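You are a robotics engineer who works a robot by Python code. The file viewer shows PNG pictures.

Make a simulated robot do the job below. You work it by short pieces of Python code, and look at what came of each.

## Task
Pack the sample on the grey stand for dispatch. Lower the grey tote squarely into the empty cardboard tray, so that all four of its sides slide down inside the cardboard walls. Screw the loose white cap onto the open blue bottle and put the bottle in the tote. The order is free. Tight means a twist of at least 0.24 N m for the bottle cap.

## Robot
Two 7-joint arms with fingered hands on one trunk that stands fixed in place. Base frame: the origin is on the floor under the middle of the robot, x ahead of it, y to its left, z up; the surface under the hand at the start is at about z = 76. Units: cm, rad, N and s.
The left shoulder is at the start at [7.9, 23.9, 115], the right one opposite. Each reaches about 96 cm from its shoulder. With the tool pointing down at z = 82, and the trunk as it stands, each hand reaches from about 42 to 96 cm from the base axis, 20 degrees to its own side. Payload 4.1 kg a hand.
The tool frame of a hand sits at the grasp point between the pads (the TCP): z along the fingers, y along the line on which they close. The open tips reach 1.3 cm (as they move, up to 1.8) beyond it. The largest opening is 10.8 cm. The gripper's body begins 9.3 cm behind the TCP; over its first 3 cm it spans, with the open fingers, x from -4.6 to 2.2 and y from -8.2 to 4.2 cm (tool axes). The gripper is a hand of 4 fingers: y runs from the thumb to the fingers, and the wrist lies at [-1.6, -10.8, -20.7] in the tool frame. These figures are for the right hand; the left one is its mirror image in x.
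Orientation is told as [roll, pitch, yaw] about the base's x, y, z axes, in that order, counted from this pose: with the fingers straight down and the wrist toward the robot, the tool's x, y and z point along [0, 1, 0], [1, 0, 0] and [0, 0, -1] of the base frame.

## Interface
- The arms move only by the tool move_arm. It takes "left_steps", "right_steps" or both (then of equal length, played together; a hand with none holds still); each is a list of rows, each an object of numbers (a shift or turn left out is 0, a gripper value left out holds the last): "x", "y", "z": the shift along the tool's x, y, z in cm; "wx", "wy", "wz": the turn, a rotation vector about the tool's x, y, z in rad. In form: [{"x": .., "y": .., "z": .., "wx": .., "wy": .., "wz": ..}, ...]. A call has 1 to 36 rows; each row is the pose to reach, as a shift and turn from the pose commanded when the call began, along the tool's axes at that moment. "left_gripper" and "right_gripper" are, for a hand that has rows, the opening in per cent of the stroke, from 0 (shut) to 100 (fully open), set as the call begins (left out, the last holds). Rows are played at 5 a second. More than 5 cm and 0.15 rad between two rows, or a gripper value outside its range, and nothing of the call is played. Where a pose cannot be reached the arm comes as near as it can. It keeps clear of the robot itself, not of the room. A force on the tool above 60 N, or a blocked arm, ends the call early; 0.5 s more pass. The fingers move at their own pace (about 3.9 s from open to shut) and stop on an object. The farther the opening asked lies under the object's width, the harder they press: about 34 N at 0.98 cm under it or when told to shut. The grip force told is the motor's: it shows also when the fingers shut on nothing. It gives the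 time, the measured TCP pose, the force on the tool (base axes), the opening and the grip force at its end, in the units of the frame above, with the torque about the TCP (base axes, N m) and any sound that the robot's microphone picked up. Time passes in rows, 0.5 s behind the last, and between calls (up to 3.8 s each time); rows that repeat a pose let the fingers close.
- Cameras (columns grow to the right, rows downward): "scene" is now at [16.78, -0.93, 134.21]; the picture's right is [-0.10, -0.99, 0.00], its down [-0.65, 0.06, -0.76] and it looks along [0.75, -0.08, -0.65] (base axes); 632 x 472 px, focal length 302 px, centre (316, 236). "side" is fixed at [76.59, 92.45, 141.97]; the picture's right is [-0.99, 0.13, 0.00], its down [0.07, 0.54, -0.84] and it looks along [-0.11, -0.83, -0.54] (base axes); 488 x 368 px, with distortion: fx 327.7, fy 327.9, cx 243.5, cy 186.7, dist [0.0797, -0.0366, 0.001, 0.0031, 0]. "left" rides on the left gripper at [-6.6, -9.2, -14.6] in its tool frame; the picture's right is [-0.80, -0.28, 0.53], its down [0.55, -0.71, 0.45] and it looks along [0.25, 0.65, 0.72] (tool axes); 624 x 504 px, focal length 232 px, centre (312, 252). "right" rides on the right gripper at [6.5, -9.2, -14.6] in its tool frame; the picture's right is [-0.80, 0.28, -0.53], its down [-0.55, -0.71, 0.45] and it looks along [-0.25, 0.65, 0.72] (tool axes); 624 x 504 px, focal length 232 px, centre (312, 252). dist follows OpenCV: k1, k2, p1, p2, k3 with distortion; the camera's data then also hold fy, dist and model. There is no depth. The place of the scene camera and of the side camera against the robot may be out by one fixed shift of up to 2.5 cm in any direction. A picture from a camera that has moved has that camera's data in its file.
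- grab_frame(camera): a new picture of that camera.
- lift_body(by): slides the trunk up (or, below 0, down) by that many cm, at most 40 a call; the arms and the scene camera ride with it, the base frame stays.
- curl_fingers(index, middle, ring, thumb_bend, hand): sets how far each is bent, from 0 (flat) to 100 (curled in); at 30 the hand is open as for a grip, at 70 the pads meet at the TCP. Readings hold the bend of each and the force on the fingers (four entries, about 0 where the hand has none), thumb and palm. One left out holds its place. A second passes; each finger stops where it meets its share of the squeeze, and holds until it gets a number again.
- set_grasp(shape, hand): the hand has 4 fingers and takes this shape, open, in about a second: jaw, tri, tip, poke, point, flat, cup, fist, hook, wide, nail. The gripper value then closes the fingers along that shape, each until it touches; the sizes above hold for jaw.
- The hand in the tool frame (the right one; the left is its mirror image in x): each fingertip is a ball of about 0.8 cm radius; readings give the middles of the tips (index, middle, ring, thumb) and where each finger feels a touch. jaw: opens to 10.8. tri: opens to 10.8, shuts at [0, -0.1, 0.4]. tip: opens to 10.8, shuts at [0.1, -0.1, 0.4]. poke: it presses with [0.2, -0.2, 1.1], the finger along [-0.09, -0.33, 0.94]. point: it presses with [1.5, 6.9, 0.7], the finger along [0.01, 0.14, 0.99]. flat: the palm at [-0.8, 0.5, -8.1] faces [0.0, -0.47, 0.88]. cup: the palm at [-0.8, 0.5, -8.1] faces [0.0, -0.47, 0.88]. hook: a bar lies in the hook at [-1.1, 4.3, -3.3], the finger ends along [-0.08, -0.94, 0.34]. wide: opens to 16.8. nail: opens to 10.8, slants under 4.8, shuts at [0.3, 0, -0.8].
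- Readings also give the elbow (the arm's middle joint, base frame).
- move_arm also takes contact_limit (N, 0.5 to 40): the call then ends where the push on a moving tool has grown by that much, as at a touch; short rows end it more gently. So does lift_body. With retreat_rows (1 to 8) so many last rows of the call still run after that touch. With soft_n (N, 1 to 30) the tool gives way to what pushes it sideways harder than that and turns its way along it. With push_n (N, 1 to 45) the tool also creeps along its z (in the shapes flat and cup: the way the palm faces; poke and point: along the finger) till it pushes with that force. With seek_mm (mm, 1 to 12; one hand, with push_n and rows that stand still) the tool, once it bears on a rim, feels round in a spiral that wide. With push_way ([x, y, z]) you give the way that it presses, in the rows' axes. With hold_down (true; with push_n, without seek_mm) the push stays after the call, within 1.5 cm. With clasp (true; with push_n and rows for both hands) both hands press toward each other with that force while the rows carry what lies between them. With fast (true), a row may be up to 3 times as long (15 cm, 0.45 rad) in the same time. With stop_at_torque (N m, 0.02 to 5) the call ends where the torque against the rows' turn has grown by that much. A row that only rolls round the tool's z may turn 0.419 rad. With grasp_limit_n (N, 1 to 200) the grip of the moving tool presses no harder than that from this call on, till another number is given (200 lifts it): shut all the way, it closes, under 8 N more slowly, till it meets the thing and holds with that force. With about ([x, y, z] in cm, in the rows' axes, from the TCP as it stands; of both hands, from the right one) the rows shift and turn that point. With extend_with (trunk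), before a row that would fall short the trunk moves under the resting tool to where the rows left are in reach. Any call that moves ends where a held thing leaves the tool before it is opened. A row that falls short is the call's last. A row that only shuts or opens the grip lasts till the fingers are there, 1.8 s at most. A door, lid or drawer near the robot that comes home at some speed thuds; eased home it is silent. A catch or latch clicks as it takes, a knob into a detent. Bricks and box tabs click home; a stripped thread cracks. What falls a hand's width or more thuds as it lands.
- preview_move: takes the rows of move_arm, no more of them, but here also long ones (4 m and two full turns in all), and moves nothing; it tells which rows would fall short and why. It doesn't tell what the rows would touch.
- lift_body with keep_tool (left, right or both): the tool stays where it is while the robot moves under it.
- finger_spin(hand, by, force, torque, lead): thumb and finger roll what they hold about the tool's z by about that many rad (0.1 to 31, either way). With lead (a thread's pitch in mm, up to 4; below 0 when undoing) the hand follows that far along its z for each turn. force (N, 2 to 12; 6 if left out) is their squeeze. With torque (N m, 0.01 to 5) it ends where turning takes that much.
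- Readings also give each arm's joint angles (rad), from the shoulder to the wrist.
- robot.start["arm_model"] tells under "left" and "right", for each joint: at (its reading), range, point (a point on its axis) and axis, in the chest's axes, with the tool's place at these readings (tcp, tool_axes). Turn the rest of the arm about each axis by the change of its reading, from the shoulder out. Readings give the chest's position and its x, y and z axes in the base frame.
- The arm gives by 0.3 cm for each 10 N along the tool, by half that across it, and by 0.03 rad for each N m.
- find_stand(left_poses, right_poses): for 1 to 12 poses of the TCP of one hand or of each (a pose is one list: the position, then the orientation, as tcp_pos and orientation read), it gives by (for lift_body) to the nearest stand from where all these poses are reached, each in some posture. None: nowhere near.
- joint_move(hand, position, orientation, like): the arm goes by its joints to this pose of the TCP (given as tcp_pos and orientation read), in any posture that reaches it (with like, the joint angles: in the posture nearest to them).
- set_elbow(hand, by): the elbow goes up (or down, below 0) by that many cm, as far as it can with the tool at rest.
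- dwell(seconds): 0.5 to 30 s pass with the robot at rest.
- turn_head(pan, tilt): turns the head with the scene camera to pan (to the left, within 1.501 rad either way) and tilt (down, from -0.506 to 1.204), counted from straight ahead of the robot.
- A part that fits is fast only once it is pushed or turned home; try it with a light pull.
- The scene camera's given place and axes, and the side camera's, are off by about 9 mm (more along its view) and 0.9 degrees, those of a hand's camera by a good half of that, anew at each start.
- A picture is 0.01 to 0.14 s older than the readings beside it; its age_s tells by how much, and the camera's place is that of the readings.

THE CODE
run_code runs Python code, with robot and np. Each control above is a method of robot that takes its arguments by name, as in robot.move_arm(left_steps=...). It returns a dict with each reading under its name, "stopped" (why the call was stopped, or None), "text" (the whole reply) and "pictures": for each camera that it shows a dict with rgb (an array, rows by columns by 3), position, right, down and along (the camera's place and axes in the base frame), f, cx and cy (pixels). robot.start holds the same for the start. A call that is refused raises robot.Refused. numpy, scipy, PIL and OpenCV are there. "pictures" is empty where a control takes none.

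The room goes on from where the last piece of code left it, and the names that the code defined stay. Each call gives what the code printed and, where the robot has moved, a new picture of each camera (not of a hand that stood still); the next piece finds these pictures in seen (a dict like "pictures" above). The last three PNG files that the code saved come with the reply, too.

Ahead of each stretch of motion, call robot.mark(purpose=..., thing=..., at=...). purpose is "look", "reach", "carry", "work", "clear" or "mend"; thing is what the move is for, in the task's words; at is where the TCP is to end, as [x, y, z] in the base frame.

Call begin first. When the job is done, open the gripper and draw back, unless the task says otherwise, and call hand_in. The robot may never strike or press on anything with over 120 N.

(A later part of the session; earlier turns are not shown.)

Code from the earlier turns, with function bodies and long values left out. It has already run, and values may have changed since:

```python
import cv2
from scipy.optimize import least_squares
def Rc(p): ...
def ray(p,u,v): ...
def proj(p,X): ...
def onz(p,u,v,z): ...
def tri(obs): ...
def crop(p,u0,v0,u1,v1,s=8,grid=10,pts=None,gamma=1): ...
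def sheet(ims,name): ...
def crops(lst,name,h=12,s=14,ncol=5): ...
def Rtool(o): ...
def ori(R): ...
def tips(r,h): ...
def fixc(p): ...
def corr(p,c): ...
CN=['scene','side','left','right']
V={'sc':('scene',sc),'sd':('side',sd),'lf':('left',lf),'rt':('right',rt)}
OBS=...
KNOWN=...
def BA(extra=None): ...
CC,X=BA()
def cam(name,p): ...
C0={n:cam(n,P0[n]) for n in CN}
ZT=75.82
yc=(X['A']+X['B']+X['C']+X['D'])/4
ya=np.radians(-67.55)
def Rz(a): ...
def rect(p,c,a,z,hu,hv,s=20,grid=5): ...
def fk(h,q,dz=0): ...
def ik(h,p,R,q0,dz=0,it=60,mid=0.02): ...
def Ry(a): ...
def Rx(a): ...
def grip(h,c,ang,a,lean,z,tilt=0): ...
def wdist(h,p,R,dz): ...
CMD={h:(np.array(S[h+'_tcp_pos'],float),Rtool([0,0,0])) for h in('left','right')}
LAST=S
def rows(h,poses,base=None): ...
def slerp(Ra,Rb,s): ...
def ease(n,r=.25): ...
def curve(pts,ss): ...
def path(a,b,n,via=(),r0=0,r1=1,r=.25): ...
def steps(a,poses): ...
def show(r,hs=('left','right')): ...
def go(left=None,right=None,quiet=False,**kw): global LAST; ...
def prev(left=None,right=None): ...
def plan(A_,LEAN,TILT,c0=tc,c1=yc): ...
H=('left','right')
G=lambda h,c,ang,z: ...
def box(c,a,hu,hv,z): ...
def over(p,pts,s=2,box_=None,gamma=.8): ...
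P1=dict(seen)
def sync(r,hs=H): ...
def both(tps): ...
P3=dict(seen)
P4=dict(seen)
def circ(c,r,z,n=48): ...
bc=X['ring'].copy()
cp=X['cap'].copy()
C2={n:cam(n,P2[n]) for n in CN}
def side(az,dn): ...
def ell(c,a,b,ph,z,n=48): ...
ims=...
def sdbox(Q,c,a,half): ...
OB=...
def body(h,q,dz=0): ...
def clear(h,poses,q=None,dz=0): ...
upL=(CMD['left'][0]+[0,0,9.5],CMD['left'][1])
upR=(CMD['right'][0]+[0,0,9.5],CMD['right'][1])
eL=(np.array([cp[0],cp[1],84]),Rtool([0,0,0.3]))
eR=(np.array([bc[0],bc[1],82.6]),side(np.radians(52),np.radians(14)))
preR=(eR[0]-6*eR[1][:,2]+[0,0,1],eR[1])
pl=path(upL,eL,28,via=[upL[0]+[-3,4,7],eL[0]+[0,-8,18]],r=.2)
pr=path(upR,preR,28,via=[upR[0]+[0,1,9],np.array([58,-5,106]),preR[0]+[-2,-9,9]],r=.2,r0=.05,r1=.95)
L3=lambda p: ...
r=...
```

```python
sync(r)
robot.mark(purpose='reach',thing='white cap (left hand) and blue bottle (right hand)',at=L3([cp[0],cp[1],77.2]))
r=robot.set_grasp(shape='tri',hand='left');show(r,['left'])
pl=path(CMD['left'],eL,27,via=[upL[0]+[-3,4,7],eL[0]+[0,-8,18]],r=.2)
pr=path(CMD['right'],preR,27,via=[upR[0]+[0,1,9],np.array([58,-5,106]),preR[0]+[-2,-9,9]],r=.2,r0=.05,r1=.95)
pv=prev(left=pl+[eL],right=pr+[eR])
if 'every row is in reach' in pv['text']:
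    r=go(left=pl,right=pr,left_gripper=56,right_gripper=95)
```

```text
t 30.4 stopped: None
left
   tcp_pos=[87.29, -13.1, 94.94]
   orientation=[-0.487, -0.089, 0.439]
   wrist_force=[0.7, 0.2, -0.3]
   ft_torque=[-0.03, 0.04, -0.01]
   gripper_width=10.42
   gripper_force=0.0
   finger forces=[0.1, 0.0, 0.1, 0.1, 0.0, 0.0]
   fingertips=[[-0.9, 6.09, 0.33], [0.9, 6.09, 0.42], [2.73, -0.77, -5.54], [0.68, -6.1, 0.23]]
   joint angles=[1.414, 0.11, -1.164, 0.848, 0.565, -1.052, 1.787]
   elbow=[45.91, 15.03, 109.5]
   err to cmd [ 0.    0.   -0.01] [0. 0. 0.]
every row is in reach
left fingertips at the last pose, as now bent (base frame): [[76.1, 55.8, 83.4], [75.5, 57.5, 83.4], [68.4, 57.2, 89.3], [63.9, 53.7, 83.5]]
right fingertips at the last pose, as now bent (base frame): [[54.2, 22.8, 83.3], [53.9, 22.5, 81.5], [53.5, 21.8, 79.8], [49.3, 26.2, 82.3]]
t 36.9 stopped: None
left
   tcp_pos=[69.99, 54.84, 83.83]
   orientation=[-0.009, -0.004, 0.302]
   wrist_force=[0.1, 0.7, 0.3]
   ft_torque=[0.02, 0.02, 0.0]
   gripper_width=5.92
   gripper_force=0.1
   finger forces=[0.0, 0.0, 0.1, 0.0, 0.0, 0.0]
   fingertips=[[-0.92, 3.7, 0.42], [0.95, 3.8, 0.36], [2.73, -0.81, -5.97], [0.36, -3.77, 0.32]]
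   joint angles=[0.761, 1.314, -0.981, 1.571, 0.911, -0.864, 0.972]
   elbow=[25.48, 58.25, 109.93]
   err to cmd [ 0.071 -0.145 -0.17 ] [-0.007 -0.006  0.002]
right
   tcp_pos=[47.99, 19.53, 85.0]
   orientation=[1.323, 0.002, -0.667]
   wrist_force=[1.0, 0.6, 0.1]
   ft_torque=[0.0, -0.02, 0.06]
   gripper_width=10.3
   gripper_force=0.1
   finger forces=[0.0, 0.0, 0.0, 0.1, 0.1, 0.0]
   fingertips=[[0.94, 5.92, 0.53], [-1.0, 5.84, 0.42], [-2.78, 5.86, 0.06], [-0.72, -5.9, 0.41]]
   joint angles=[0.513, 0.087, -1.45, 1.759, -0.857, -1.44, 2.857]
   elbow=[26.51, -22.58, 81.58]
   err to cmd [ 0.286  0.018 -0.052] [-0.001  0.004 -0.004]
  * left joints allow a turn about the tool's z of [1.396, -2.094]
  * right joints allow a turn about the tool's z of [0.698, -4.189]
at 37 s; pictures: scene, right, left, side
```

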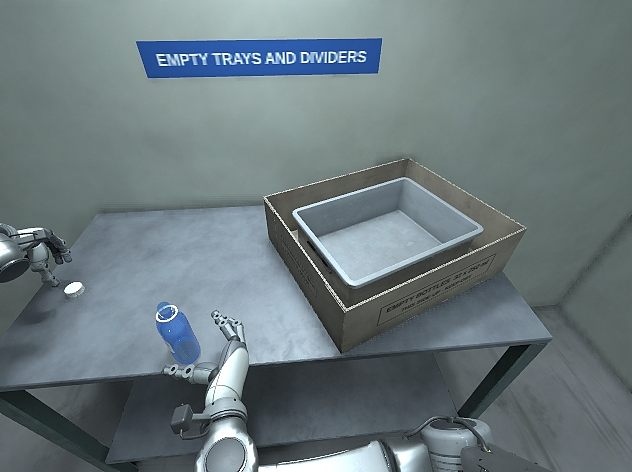

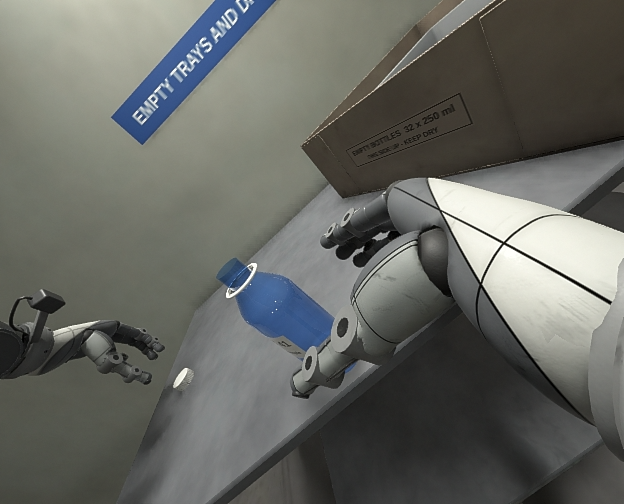

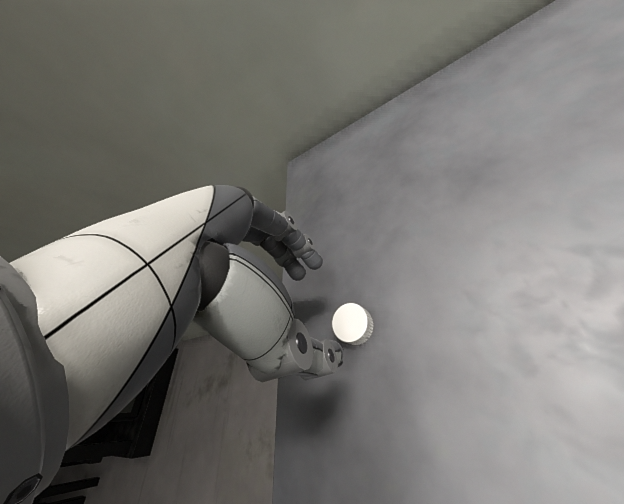

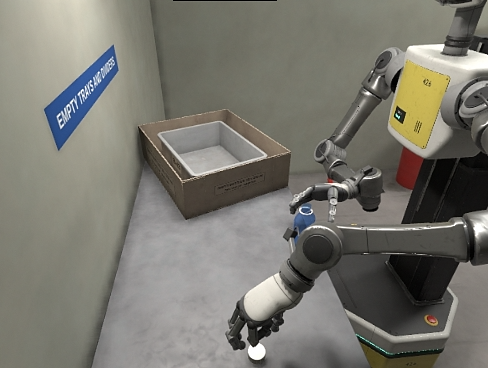

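```python
P5=dict(seen);R5=r;C5={n:cam(n,seen[n]) for n in CN}
g=robot.grab_frame(camera='left');print(g.keys(),g['text'])
Mb=np.vstack([ell(bc,3.5,2.65,.68,ZT),ell(bc,3.5,2.65,.68,86),circ(bc,1.85,89.26,24),circ(bc,1.25,91,24),tips(r,'right')])
Mc=np.vstack([circ(cp,1.92,ZT,24),circ(cp,1.92,cp[2],24),tips(r,'left')])
sheet([over(C5['right'],Mb,6,(205,225,375,405)),over(C5['right'],Mc,8,(115,320,205,400))],'a.png')
sheet([over(C5['left'],Mc,8,(280,240,385,375)),over(C5['scene'],Mc,12,(30,240,95,305))],'b.png')
```

```text
dict_keys(['stopped', 'text', 'taken', 'pictures']) taken
at 37 s; pictures: a.png, b.png
```

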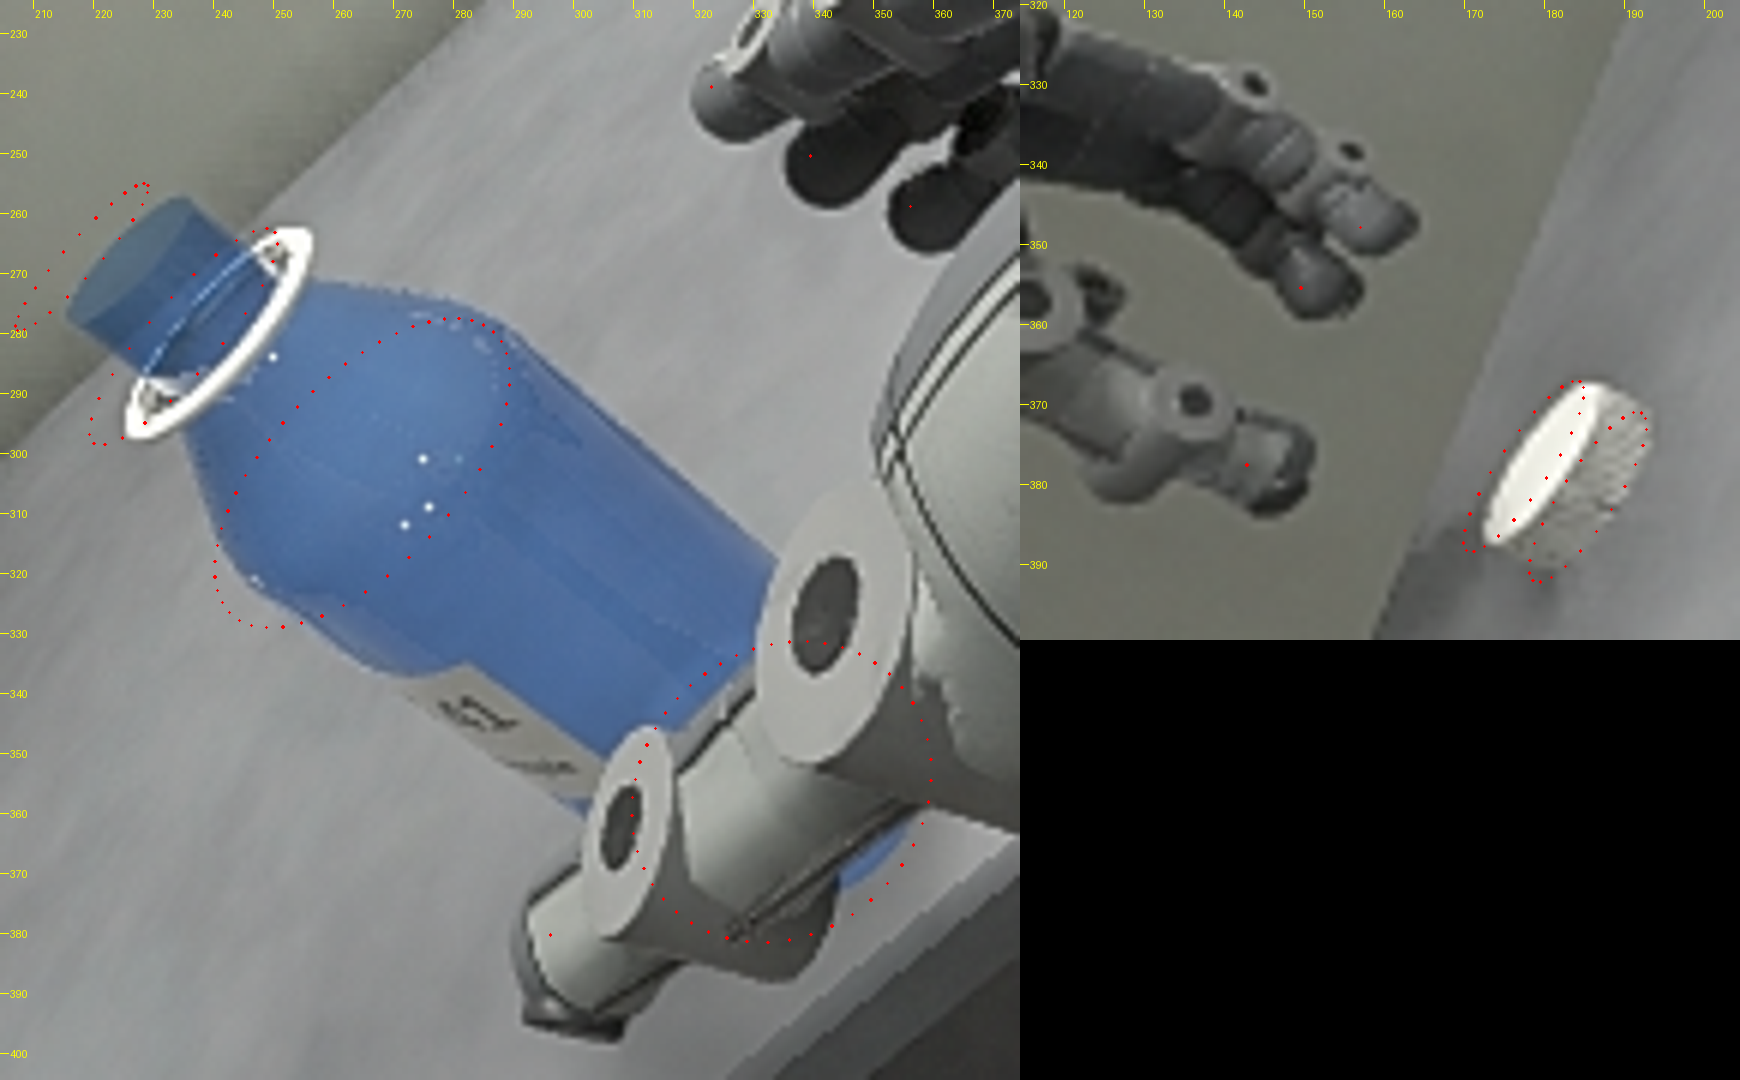

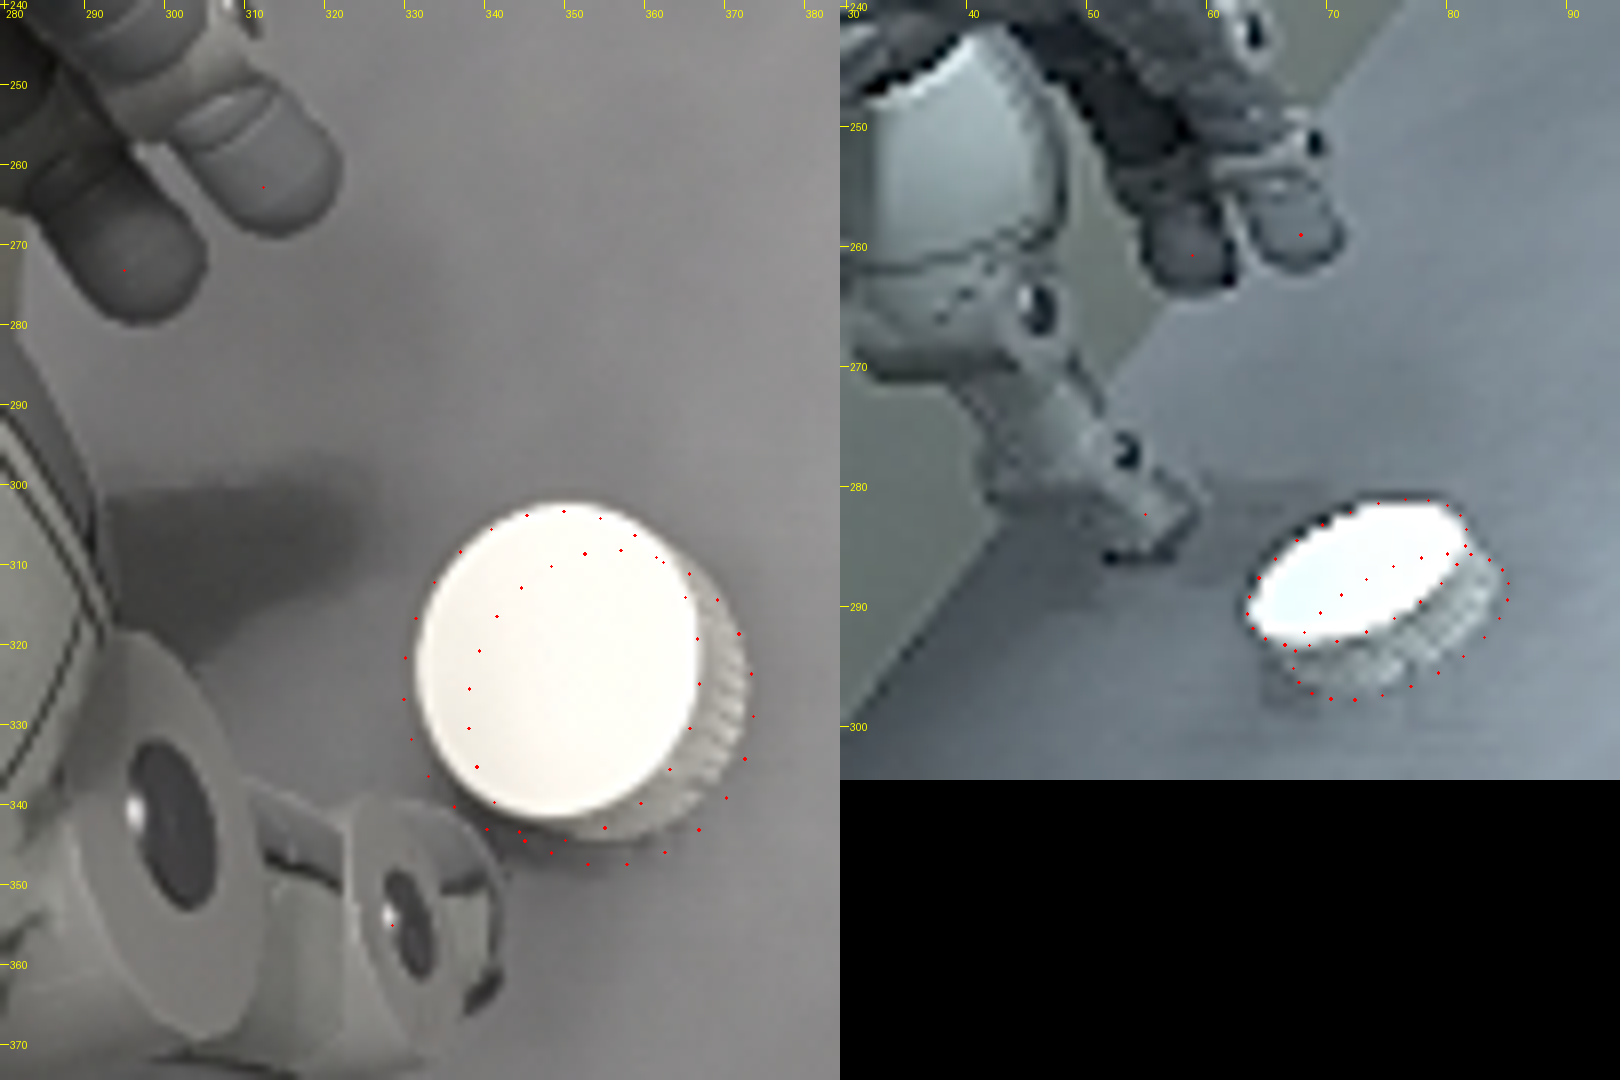

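```python
crops([('r5 A',P5['right'],302,145),('r5 sTL',P5['right'],111,117),('r5 sBL',P5['right'],143,145),('l5 tFL',P5['left'],288,162),('l1 tFL',P1['left'],413,222),
('r1 A',P1['right'],303,398),('r3 C',P3['right'],288,450),('r3 sBR',P3['right'],435,155),('r3 sTR',P3['right'],484,138),('l3 sBR',P3['left'],460,43),
('r5 tFL',P5['right'],194,312),('r5 Ab',P5['right'],343,198),('sd3 Ab',P3['side'],186,219),('r4 C',P4['right'],457,496),('l4 B',P4['left'],617,118)],'a.png')
```

```text
at 37 s; pictures: a.png
```

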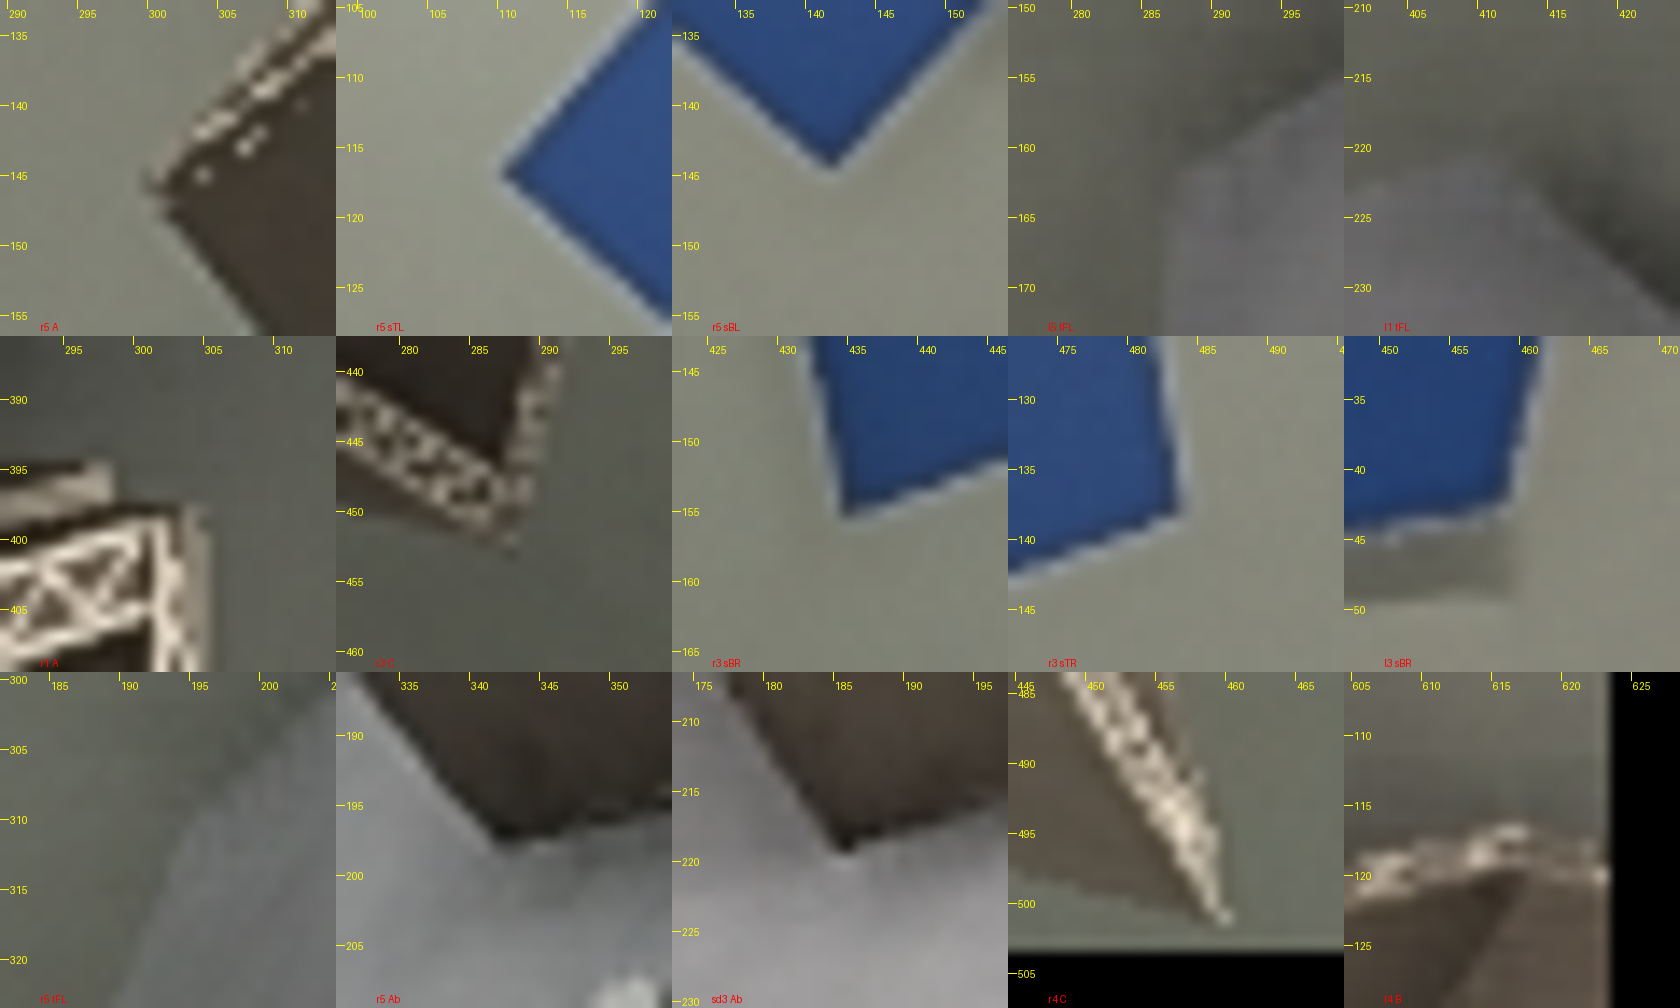

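```python
for k,(n,P) in {'r5':('right',P5),'l5':('left',P5),'s5':('scene',P5),'l1':('left',P1),'r1':('right',P1),'r3':('right',P3),'l3':('left',P3),'r4':('right',P4),'l4':('left',P4)}.items(): V[k]=(n,fixc(P[n]))
for n,k,uv in[('A','r5',(299.8,145.7)),('sTL','r5',(110,116.8)),('sBL','r5',(141.8,144.8)),('tFL','l5',(287.7,162.2)),('tFL','l1',(411.5,220.4)),('A','r1',(305,397.2)),('C','r3',(288.2,452.5)),
 ('sBR','r3',(434.7,155.5)),('sTR','r3',(484,138.2)),('sBR','l3',(459.3,42.7)),('tFL','r5',(195.5,310)),('C','r4',(460.3,501.8)),('B','l4',(617,116.5)),('ring','r5',(240.8,280)),('cap','r5',(179.6,377.3)),('cap','l5',(349.2,321.8)),('cap','s5',(72.4,287.3))]: OBS[n][k]=uv
OBS['neck']={'r5':(225.5,267.3),'sd':(306.4,205.4)}
OBS['Ab']={'r5':(342.3,198.2),'sd':(185.7,219.6)}
T5L,T5R=tips(R5,'left'),tips(R5,'right')
KNOWN=[k for k in KNOWN if not(k[0] in('lf','rt') and k[2][1]>380)]
KNOWN+=[('r5',T5R[0],(327.5,240.5)),('r5',T5R[1],(342.8,251.6)),('r5',T5R[2],(359.5,259.3)),('r5',T5L[0],(158.8,347)),('r5',T5L[1],(151.8,355)),('r5',T5L[3],(145.5,378)),('l5',T5L[0],(314,261)),('l5',T5L[1],(297,271.8)),('s5',T5L[0],(68,258.5)),('s5',T5L[1],(58.7,260.3))]
def BA2():
    names=list(OBS);vs=list(V);X0=[X.get(n,None) if n in X else tri([(V[k][1],*uv) for k,uv in OBS[n].items()])[0] for n in names]
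    nv=24+6*len(vs)
    def unpack(x):
        C={n:x[6*i:6*i+6] for i,n in enumerate(CN)};D=dict(zip(vs,x[24:nv].reshape(-1,6)));return C,D,dict(zip(names,x[nv:].reshape(-1,3)))
    def res(x,verb=False):
        C,D,X=unpack(x);cm={k:corr(p,C[n]+D[k]) for k,(n,p) in V.items()};r=[]
        for n in names:
            for k,uv in OBS[n].items():
                e=proj(cm[k],X[n])[0]-uv;r+=list(e/.5)
                if verb and abs(e).max()>1:print('res',n,k,e)
        for k,Y,uv in KNOWN:
            e=proj(cm[k],Y)[0]-uv;r+=list(e/np.hypot(.6,.12*cm[k]['f']/np.linalg.norm(Y-cm[k]['position'])))
            if verb and abs(e).max()>1.5:print('tip',k,e)
        for n in CN:
            st,sr=(1.4,.012) if n in('scene','side') else (.35,.007)
            r+=list(C[n][:3]/st)+list(C[n][3:]/sr)
        for k in vs: r+=list(D[k][:3]/.1)+list(D[k][3:]/.002)
        for q in(['A','B','C','D'],['FL','FR','NR','NL']):
            a,b,c,d=[X[k] for k in q]
            r+=list((a+c-b-d)/.1)+[(a[2]-b[2])/.05,(a[2]-d[2])/.05,(np.linalg.norm(a-c)-np.linalg.norm(b-d))/.1]
        r+=list((X['D']-X['Db'])[:2]/.1)+list((X['A']-X['Ab'])[:2]/.15)+list((X['ring']-X['neck'])[:2]/.02)+[(X['Db'][2]-X[k][2])/.1 for k in('tFL','tNR','Ab')]+[(X['Db'][2]-76)/.7]
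        r+=list((X['sTL']-X['sBL'])[:2]/.1)+list((X['sTR']-X['sBR'])[:2]/.1)+[(X['sTL'][2]-X['sTR'][2])/.1,(X['sBL'][2]-X['sBR'][2])/.1]
        return np.array(r)
    s=least_squares(res,np.r_[np.ravel([CC[n] for n in CN]),np.zeros(nv-24),np.ravel(X0)],loss='soft_l1',x_scale='jac',max_nfev=25)
    res(s.x,True);sig=dict(zip(names,np.sqrt(np.diag(np.linalg.inv(s.jac.T@s.jac)))[nv:].reshape(-1,3)))
    C,D,Xn=unpack(s.x);print('rms',np.sqrt(np.mean(s.fun**2)))
    for n in CN:print(n,C[n])
    for n in('A','B','C','D','Db','tFL','cap','ring','neck'):print(n,Xn[n].round(2),sig[n].round(2))
    for k in vs:print(k,D[k])
    return C,D,Xn
CC,DD,X=BA2()
```

```text
res A sd [-0.537 -1.003]
res FL rt [1.066 0.6  ]
res FR sd [1.09  0.057]
res FR lf [-1.381 -0.248]
res FR rt [-1.051 -0.145]
res NR sc [-1.139 -0.023]
tip lf [ 1.566 -0.398]
rms 0.5936208448088615
scene [-1.045 -0.965 -1.182 -0.001  0.004  0.004]
side [-1.354 -0.86  -2.728  0.004  0.001  0.01 ]
left [-0.055 -0.081  0.334  0.001  0.012 -0.009]
right [-0.562  0.357  0.22  -0.009  0.007  0.001]
A [85.76  7.82 90.89] [0.13 0.07 0.1 ]
B [104.92 -38.64  90.9 ] [0.18 0.18 0.1 ]
C [ 66.69 -54.42  90.91] [0.15 0.19 0.12]
D [47.51 -7.96 90.87] [0.11 0.13 0.1 ]
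Db [47.5  -8.15 75.9 ] [0.12 0.18 0.14]
tFL [104.11  64.8   75.81] [0.26 0.2  0.16]
cap [69.96 55.03 77.54] [0.09 0.09 0.11]
ring [51.36 24.07 89.15] [0.09 0.07 0.08]
neck [51.36 24.06 90.81] [0.09 0.07 0.08]
sc [-0.004 -0.011 -0.009 -0.     0.    -0.   ]
sd [-0.005 -0.004 -0.006  0.     0.     0.   ]
lf [ 0.119 -0.074 -0.022 -0.001 -0.002 -0.   ]
rt [ 0.106  0.002  0.056 -0.001 -0.     0.   ]
r5 [-0.126 -0.009 -0.044 -0.     0.001  0.   ]
l5 [-0.003  0.014 -0.017 -0.    -0.    -0.   ]
s5 [ 0.     0.006  0.004  0.    -0.     0.   ]
l1 [-0.052  0.04   0.024  0.001  0.001 -0.   ]
r1 [-0.043  0.021 -0.014  0.     0.    -0.   ]
r3 [ 0.02   0.034 -0.005  0.001 -0.    -0.   ]
l3 [-0.006 -0.012 -0.007 -0.     0.     0.   ]
r4 [ 0.002 -0.025  0.026 -0.     0.     0.   ]
l4 [-0.027  0.014  0.045  0.     0.001 -0.   ]
at 37 s; pictures: none, as the robot has not moved
```

```python
ZT=75.87;cp=X['cap'].copy();bc=X['ring'].copy()
CMD['left']=(np.array(r['left_tcp_pos']),Rtool([-0.007,-0.002,0.301]));CMD['right']=(np.array(r['right_tcp_pos']),Rtool(r['right_orientation']))
RL=Rtool([0,0,0.3])
gL=(np.array([cp[0],cp[1],77.28])-RL@[0.05,0,0],RL)
gR=(np.array([bc[0],bc[1],82.6]),side(np.radians(50),np.radians(13)))
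pl,pr=path(CMD['left'],gL,9),path(CMD['right'],gR,9)
pv=prev(left=pl,right=pr)
if 'every row is in reach' in pv['text']:
    r=go(left=pl,right=pr,contact_limit=5)
```

```text
every row is in reach
left fingertips at the last pose, as now bent (base frame): [[73.8, 55.3, 76.8], [73.3, 57.0, 76.8], [68.4, 57.4, 83.2], [66.2, 54.3, 76.9]]
right fingertips at the last pose, as now bent (base frame): [[56.3, 20.9, 83.4], [56.0, 20.5, 81.6], [55.5, 19.9, 79.9], [46.9, 28.0, 81.9]]
t 40.1 stopped: None
left
   tcp_pos=[69.92, 55.04, 77.25]
   orientation=[0.0, -0.005, 0.303]
   wrist_force=[0.0, -0.4, 1.3]
   ft_torque=[0.05, 0.01, -0.02]
   gripper_width=5.92
   gripper_force=0.0
   finger forces=[0.0, 0.3, 0.1, 0.1, 1.2, 0.0]
   fingertips=[[-0.92, 3.7, 0.42], [0.95, 3.8, 0.36], [2.73, -0.81, -5.97], [0.36, -3.77, 0.32]]
   joint angles=[0.689, 1.225, -0.993, 1.478, 0.81, -0.784, 0.997]
   elbow=[25.64, 56.89, 106.28]
   err to cmd [-0.057  0.055 -0.03 ] [ 0.001 -0.005  0.003]
right
   tcp_pos=[51.24, 24.1, 82.59]
   orientation=[1.347, -0.003, -0.694]
   wrist_force=[-0.8, 0.4, 0.2]
   ft_torque=[0.02, 0.01, 0.03]
   gripper_width=10.3
   gripper_force=0.0
   finger forces=[0.0, 0.1, 0.0, 0.0, 0.0, 0.0]
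   fingertips=[[0.94, 5.92, 0.53], [-1.0, 5.84, 0.42], [-2.78, 5.86, 0.06], [-0.72, -5.9, 0.41]]
   joint angles=[0.559, -0.031, -1.428, 1.497, -0.867, -1.368, 2.976]
   elbow=[27.24, -17.96, 82.29]
   err to cmd [-0.117  0.031 -0.01 ] [ 0.    -0.004  0.004]
  * left_touch [None, None, None, [0.06, -4.32, 1.29]]
  * left joints allow a turn about the tool's z of [0.524, -1.92]
  * right joints allow a turn about the tool's z of [0.349, -4.014]
at 40 s; pictures: scene, right, left, side
```

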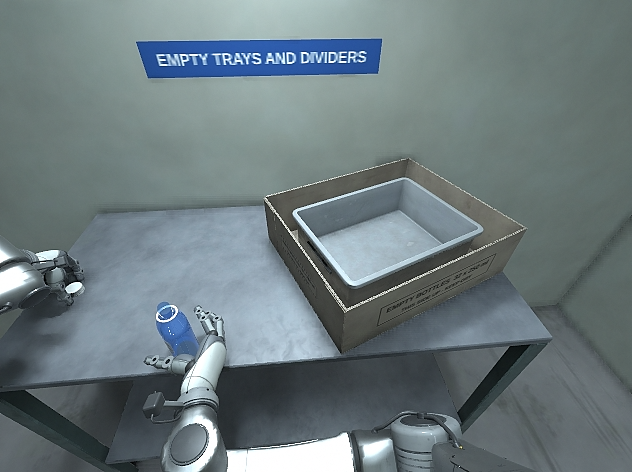

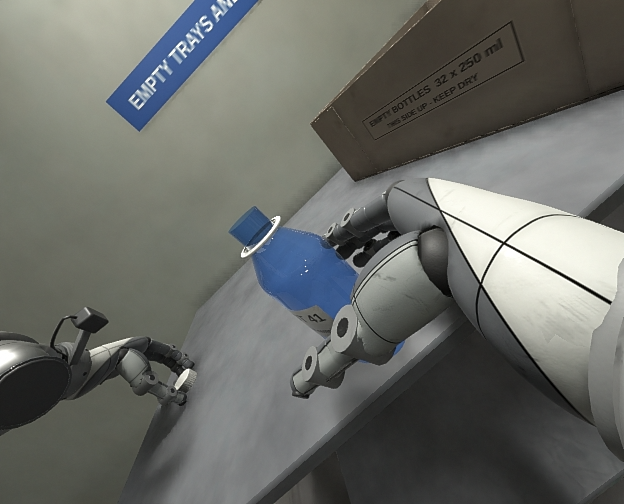

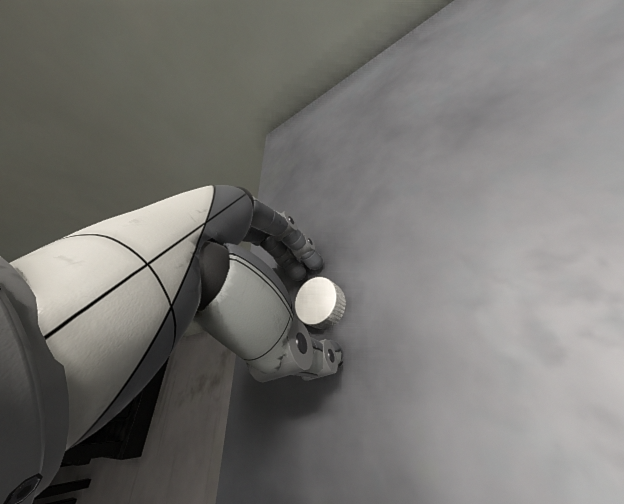

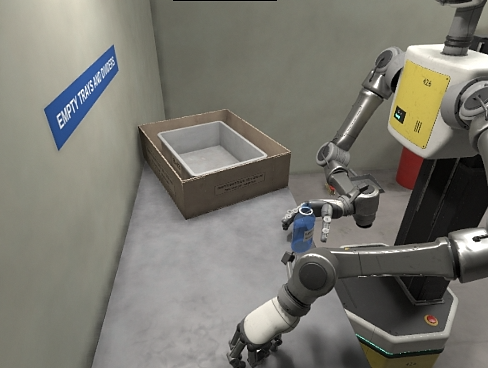

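```python
P6=dict(seen);R6=r
pl=[(CMD['left'][0]+[0,0,.06],CMD['left'][1])]*3
r=go(left=pl,right=[CMD['right']]*3,left_gripper=0,right_gripper=0,grasp_limit_n=18)
```

```text
t 44.0 stopped: None
left
   tcp_pos=[69.91, 55.01, 77.27]
   orientation=[0.0, -0.003, 0.303]
   wrist_force=[0.1, 0.0, 3.2]
   ft_torque=[-0.01, -0.01, 0.0]
   gripper_width=2.57
   gripper_force=18.3
   finger forces=[9.9, 8.4, 0.0, 0.1, 18.6, 0.0]
   fingertips=[[-0.97, 1.73, 0.48], [1.0, 1.79, 0.41], [2.65, -0.37, -7.16], [0.17, -2.59, 0.25]]
   joint angles=[0.691, 1.227, -0.995, 1.478, 0.815, -0.785, 0.993]
   elbow=[25.64, 56.89, 106.28]
   err to cmd [-0.067  0.025 -0.07 ] [ 0.001 -0.003  0.003]
right
   tcp_pos=[51.23, 24.1, 82.57]
   orientation=[1.347, -0.003, -0.694]
   wrist_force=[0.4, 0.9, -1.1]
   ft_torque=[-0.02, 0.02, 0.0]
   gripper_width=4.42
   gripper_force=17.7
   finger forces=[10.1, 4.5, 3.1, 0.1, 17.6, 0.0]
   fingertips=[[0.95, 2.82, 0.42], [-1.01, 2.9, 0.38], [-2.61, 2.84, -0.02], [-0.25, -3.32, 0.27]]
   joint angles=[0.559, -0.031, -1.428, 1.497, -0.867, -1.368, 2.974]
   elbow=[27.24, -17.96, 82.29]
   err to cmd [-0.127  0.031 -0.03 ] [ 0.    -0.004  0.004]
  * left_mean force [0.4, -0.04, 2.77]
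  * left_touch [[-0.69, 1.51, 0.49], [0.78, 1.42, 0.4], None, [0.15, -2.07, 0.3]]
  * right_mean force [-0.01, -0.26, -0.21]
  * right_touch [[0.9, 2.38, 0.36], [-1.03, 2.37, 0.39], [-2.75, 2.25, 0.07], [-0.34, -2.69, 0.34]]
  * left joints allow a turn about the tool's z of [0.524, -1.92]
  * right joints allow a turn about the tool's z of [0.349, -4.014]
at 44 s; pictures: scene, right, left, side
```

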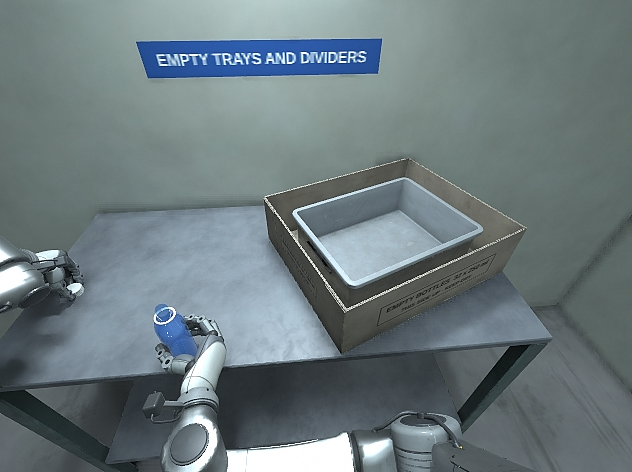

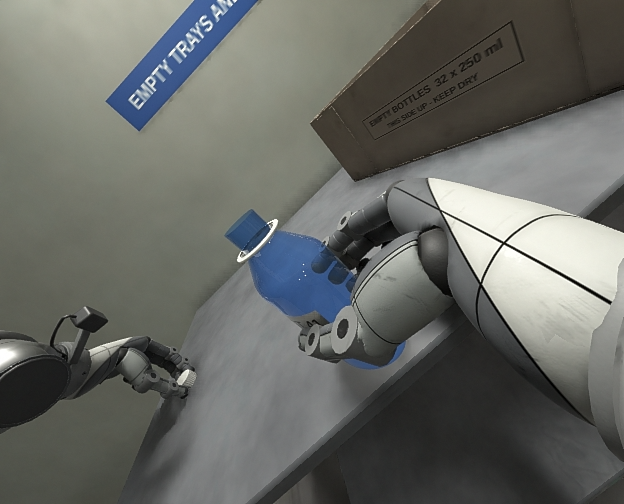

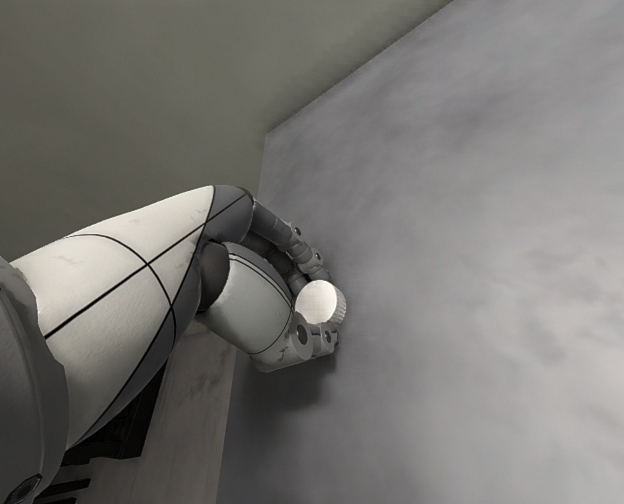

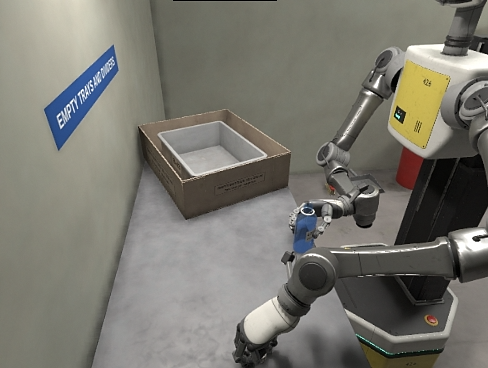

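```python
P7=dict(seen);R7=r
def ringfit(p,u,v,h,thr=200):
    a=p['rgb'][v-h:v+h,u-h:u+h].astype(float);s=6
    g=cv2.resize(a[...,1],None,fx=s,fy=s,interpolation=cv2.INTER_CUBIC)>thr
    n,lab,st,_=cv2.connectedComponentsWithStats(g.astype(np.uint8));k=1+st[1:,4].argmax()
    c=max(cv2.findContours((lab==k).astype(np.uint8),cv2.RETR_EXTERNAL,cv2.CHAIN_APPROX_NONE)[0],key=len)
    hull=cv2.convexHull(c);c=np.array([q[0] for q in c if cv2.pointPolygonTest(hull,(float(q[0][0]),float(q[0][1])),True)<2.5])
    (x,y),(d1,d2),an=cv2.fitEllipse(c.astype(np.float32));return np.array([(x+.5)/s-.5+u-h,(y+.5)/s-.5+v-h,d1/s,d2/s,an])
for P,gs in((P6,{'scene':(166,313,16),'right':(261,236,32),'side':(305,210,10)}),(P7,{'scene':(164,315,16),'right':(257,240,32),'side':(306,211,10)})):
    o=[]
    for n,g in gs.items():
        e=ringfit(P[n],*g);o.append((cam(n,P[n]),*e[:2]));print(n,e,onz(*o[-1],89.15))
    print(tri(o))
print(ringfit(P7['left'],318,300,30,225))
C7={n:cam(n,P7[n]) for n in CN}
bc=tri(o)[0]
Mb=np.vstack([ell(bc,3.45,2.55,.85,ZT+.2),ell(bc,3.45,2.55,.85,86),circ(bc,1.87,bc[2],24),circ(bc,1.15,bc[2]+1.68,24)])
sheet([over(C7['right'],Mb,5,(215,195,415,380)),over(C7['scene'],Mb,10,(140,295,215,380))],'a.png')
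for y0 in(0.2,0.5,0.8,1.1):
    a=(np.array([bc[0],bc[1],94]),Rtool([0,0,y0]))
    ps=path(CMD['left'],a,6,via=[CMD['left'][0]+[0,0,20]],r=.01)+[(np.array([bc[0],bc[1],91]),Rtool([0,0,y0]))]
    ps+=[(np.array([bc[0],bc[1],91]),Rtool([0,0,y0-d])) for d in np.arange(1,25)*.25]
    print(y0,robot.preview_move(left_steps=rows('left',ps))['text'].split('left fingertips')[0])
```

```text
scene [166.503 313.214  14.7    23.483  61.867] [51.351 24.048 89.15 ]
right [260.112 236.039  11.425  56.057  43.503] [51.01  23.968 89.15 ]
side [304.096 210.6     6.625  11.567 107.252] [51.805 24.171 89.15 ]
(array([51.629, 24.086, 88.998]), [0.15, 0.03, 0.14])
scene [164.299 315.264  14.829  23.852  62.469] [50.931 24.327 89.15 ]
right [257.119 239.831  12.2    57.695  43.487] [50.772 24.24  89.15 ]
side [307.046 210.608   7.555  13.556  98.909] [50.999 24.267 89.15 ]
(array([50.971, 24.296, 89.131]), [0.05, 0.03, 0.04])
[322.371 300.143  26.969  39.81    2.178]
0.2 left hand would fall short: row 6, 20, 21, 22, 23, 24, 25, 26, 27, 31 (row 6: joint 4, 6 at its end (1 is at the shoulder); short by 1.5 cm and 0.0 rad; another posture of the arm reaches the last pose; with extend_with the robot looks for a place from which the rows are in reach)

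0.5 left hand would fall short: row 6, 7, 21, 22, 23, 24, 25, 26, 27, 28 (row 6: joint 4, 6 at its end (1 is at the shoulder); short by 1.9 cm and 0.0 rad; another posture of the arm reaches the last pose; with extend_with the robot looks for a place from which the rows are in reach)

0.8 left hand would fall short: row 8, 9, 10, 22, 23, 24, 25, 26, 27, 28, 29, 30 (row 8: joint 3, 4 at its end (1 is at the shoulder); short by 0.1 cm and 0.122 rad; another posture of the arm reaches the last pose; with extend_with the robot looks for a place from which the rows are in reach)

1.1 left hand would fall short: row 10, 23, 24, 25, 26, 27, 28, 29, 30, 31 (row 10: joint 4, 6 at its end (1 is at the shoulder); short by 0.3 cm and 0.244 rad; another posture of the arm reaches the last pose; with extend_with the robot looks for a place from which the rows are in reach)
at 44 s; pictures: scene, side, a.png
```

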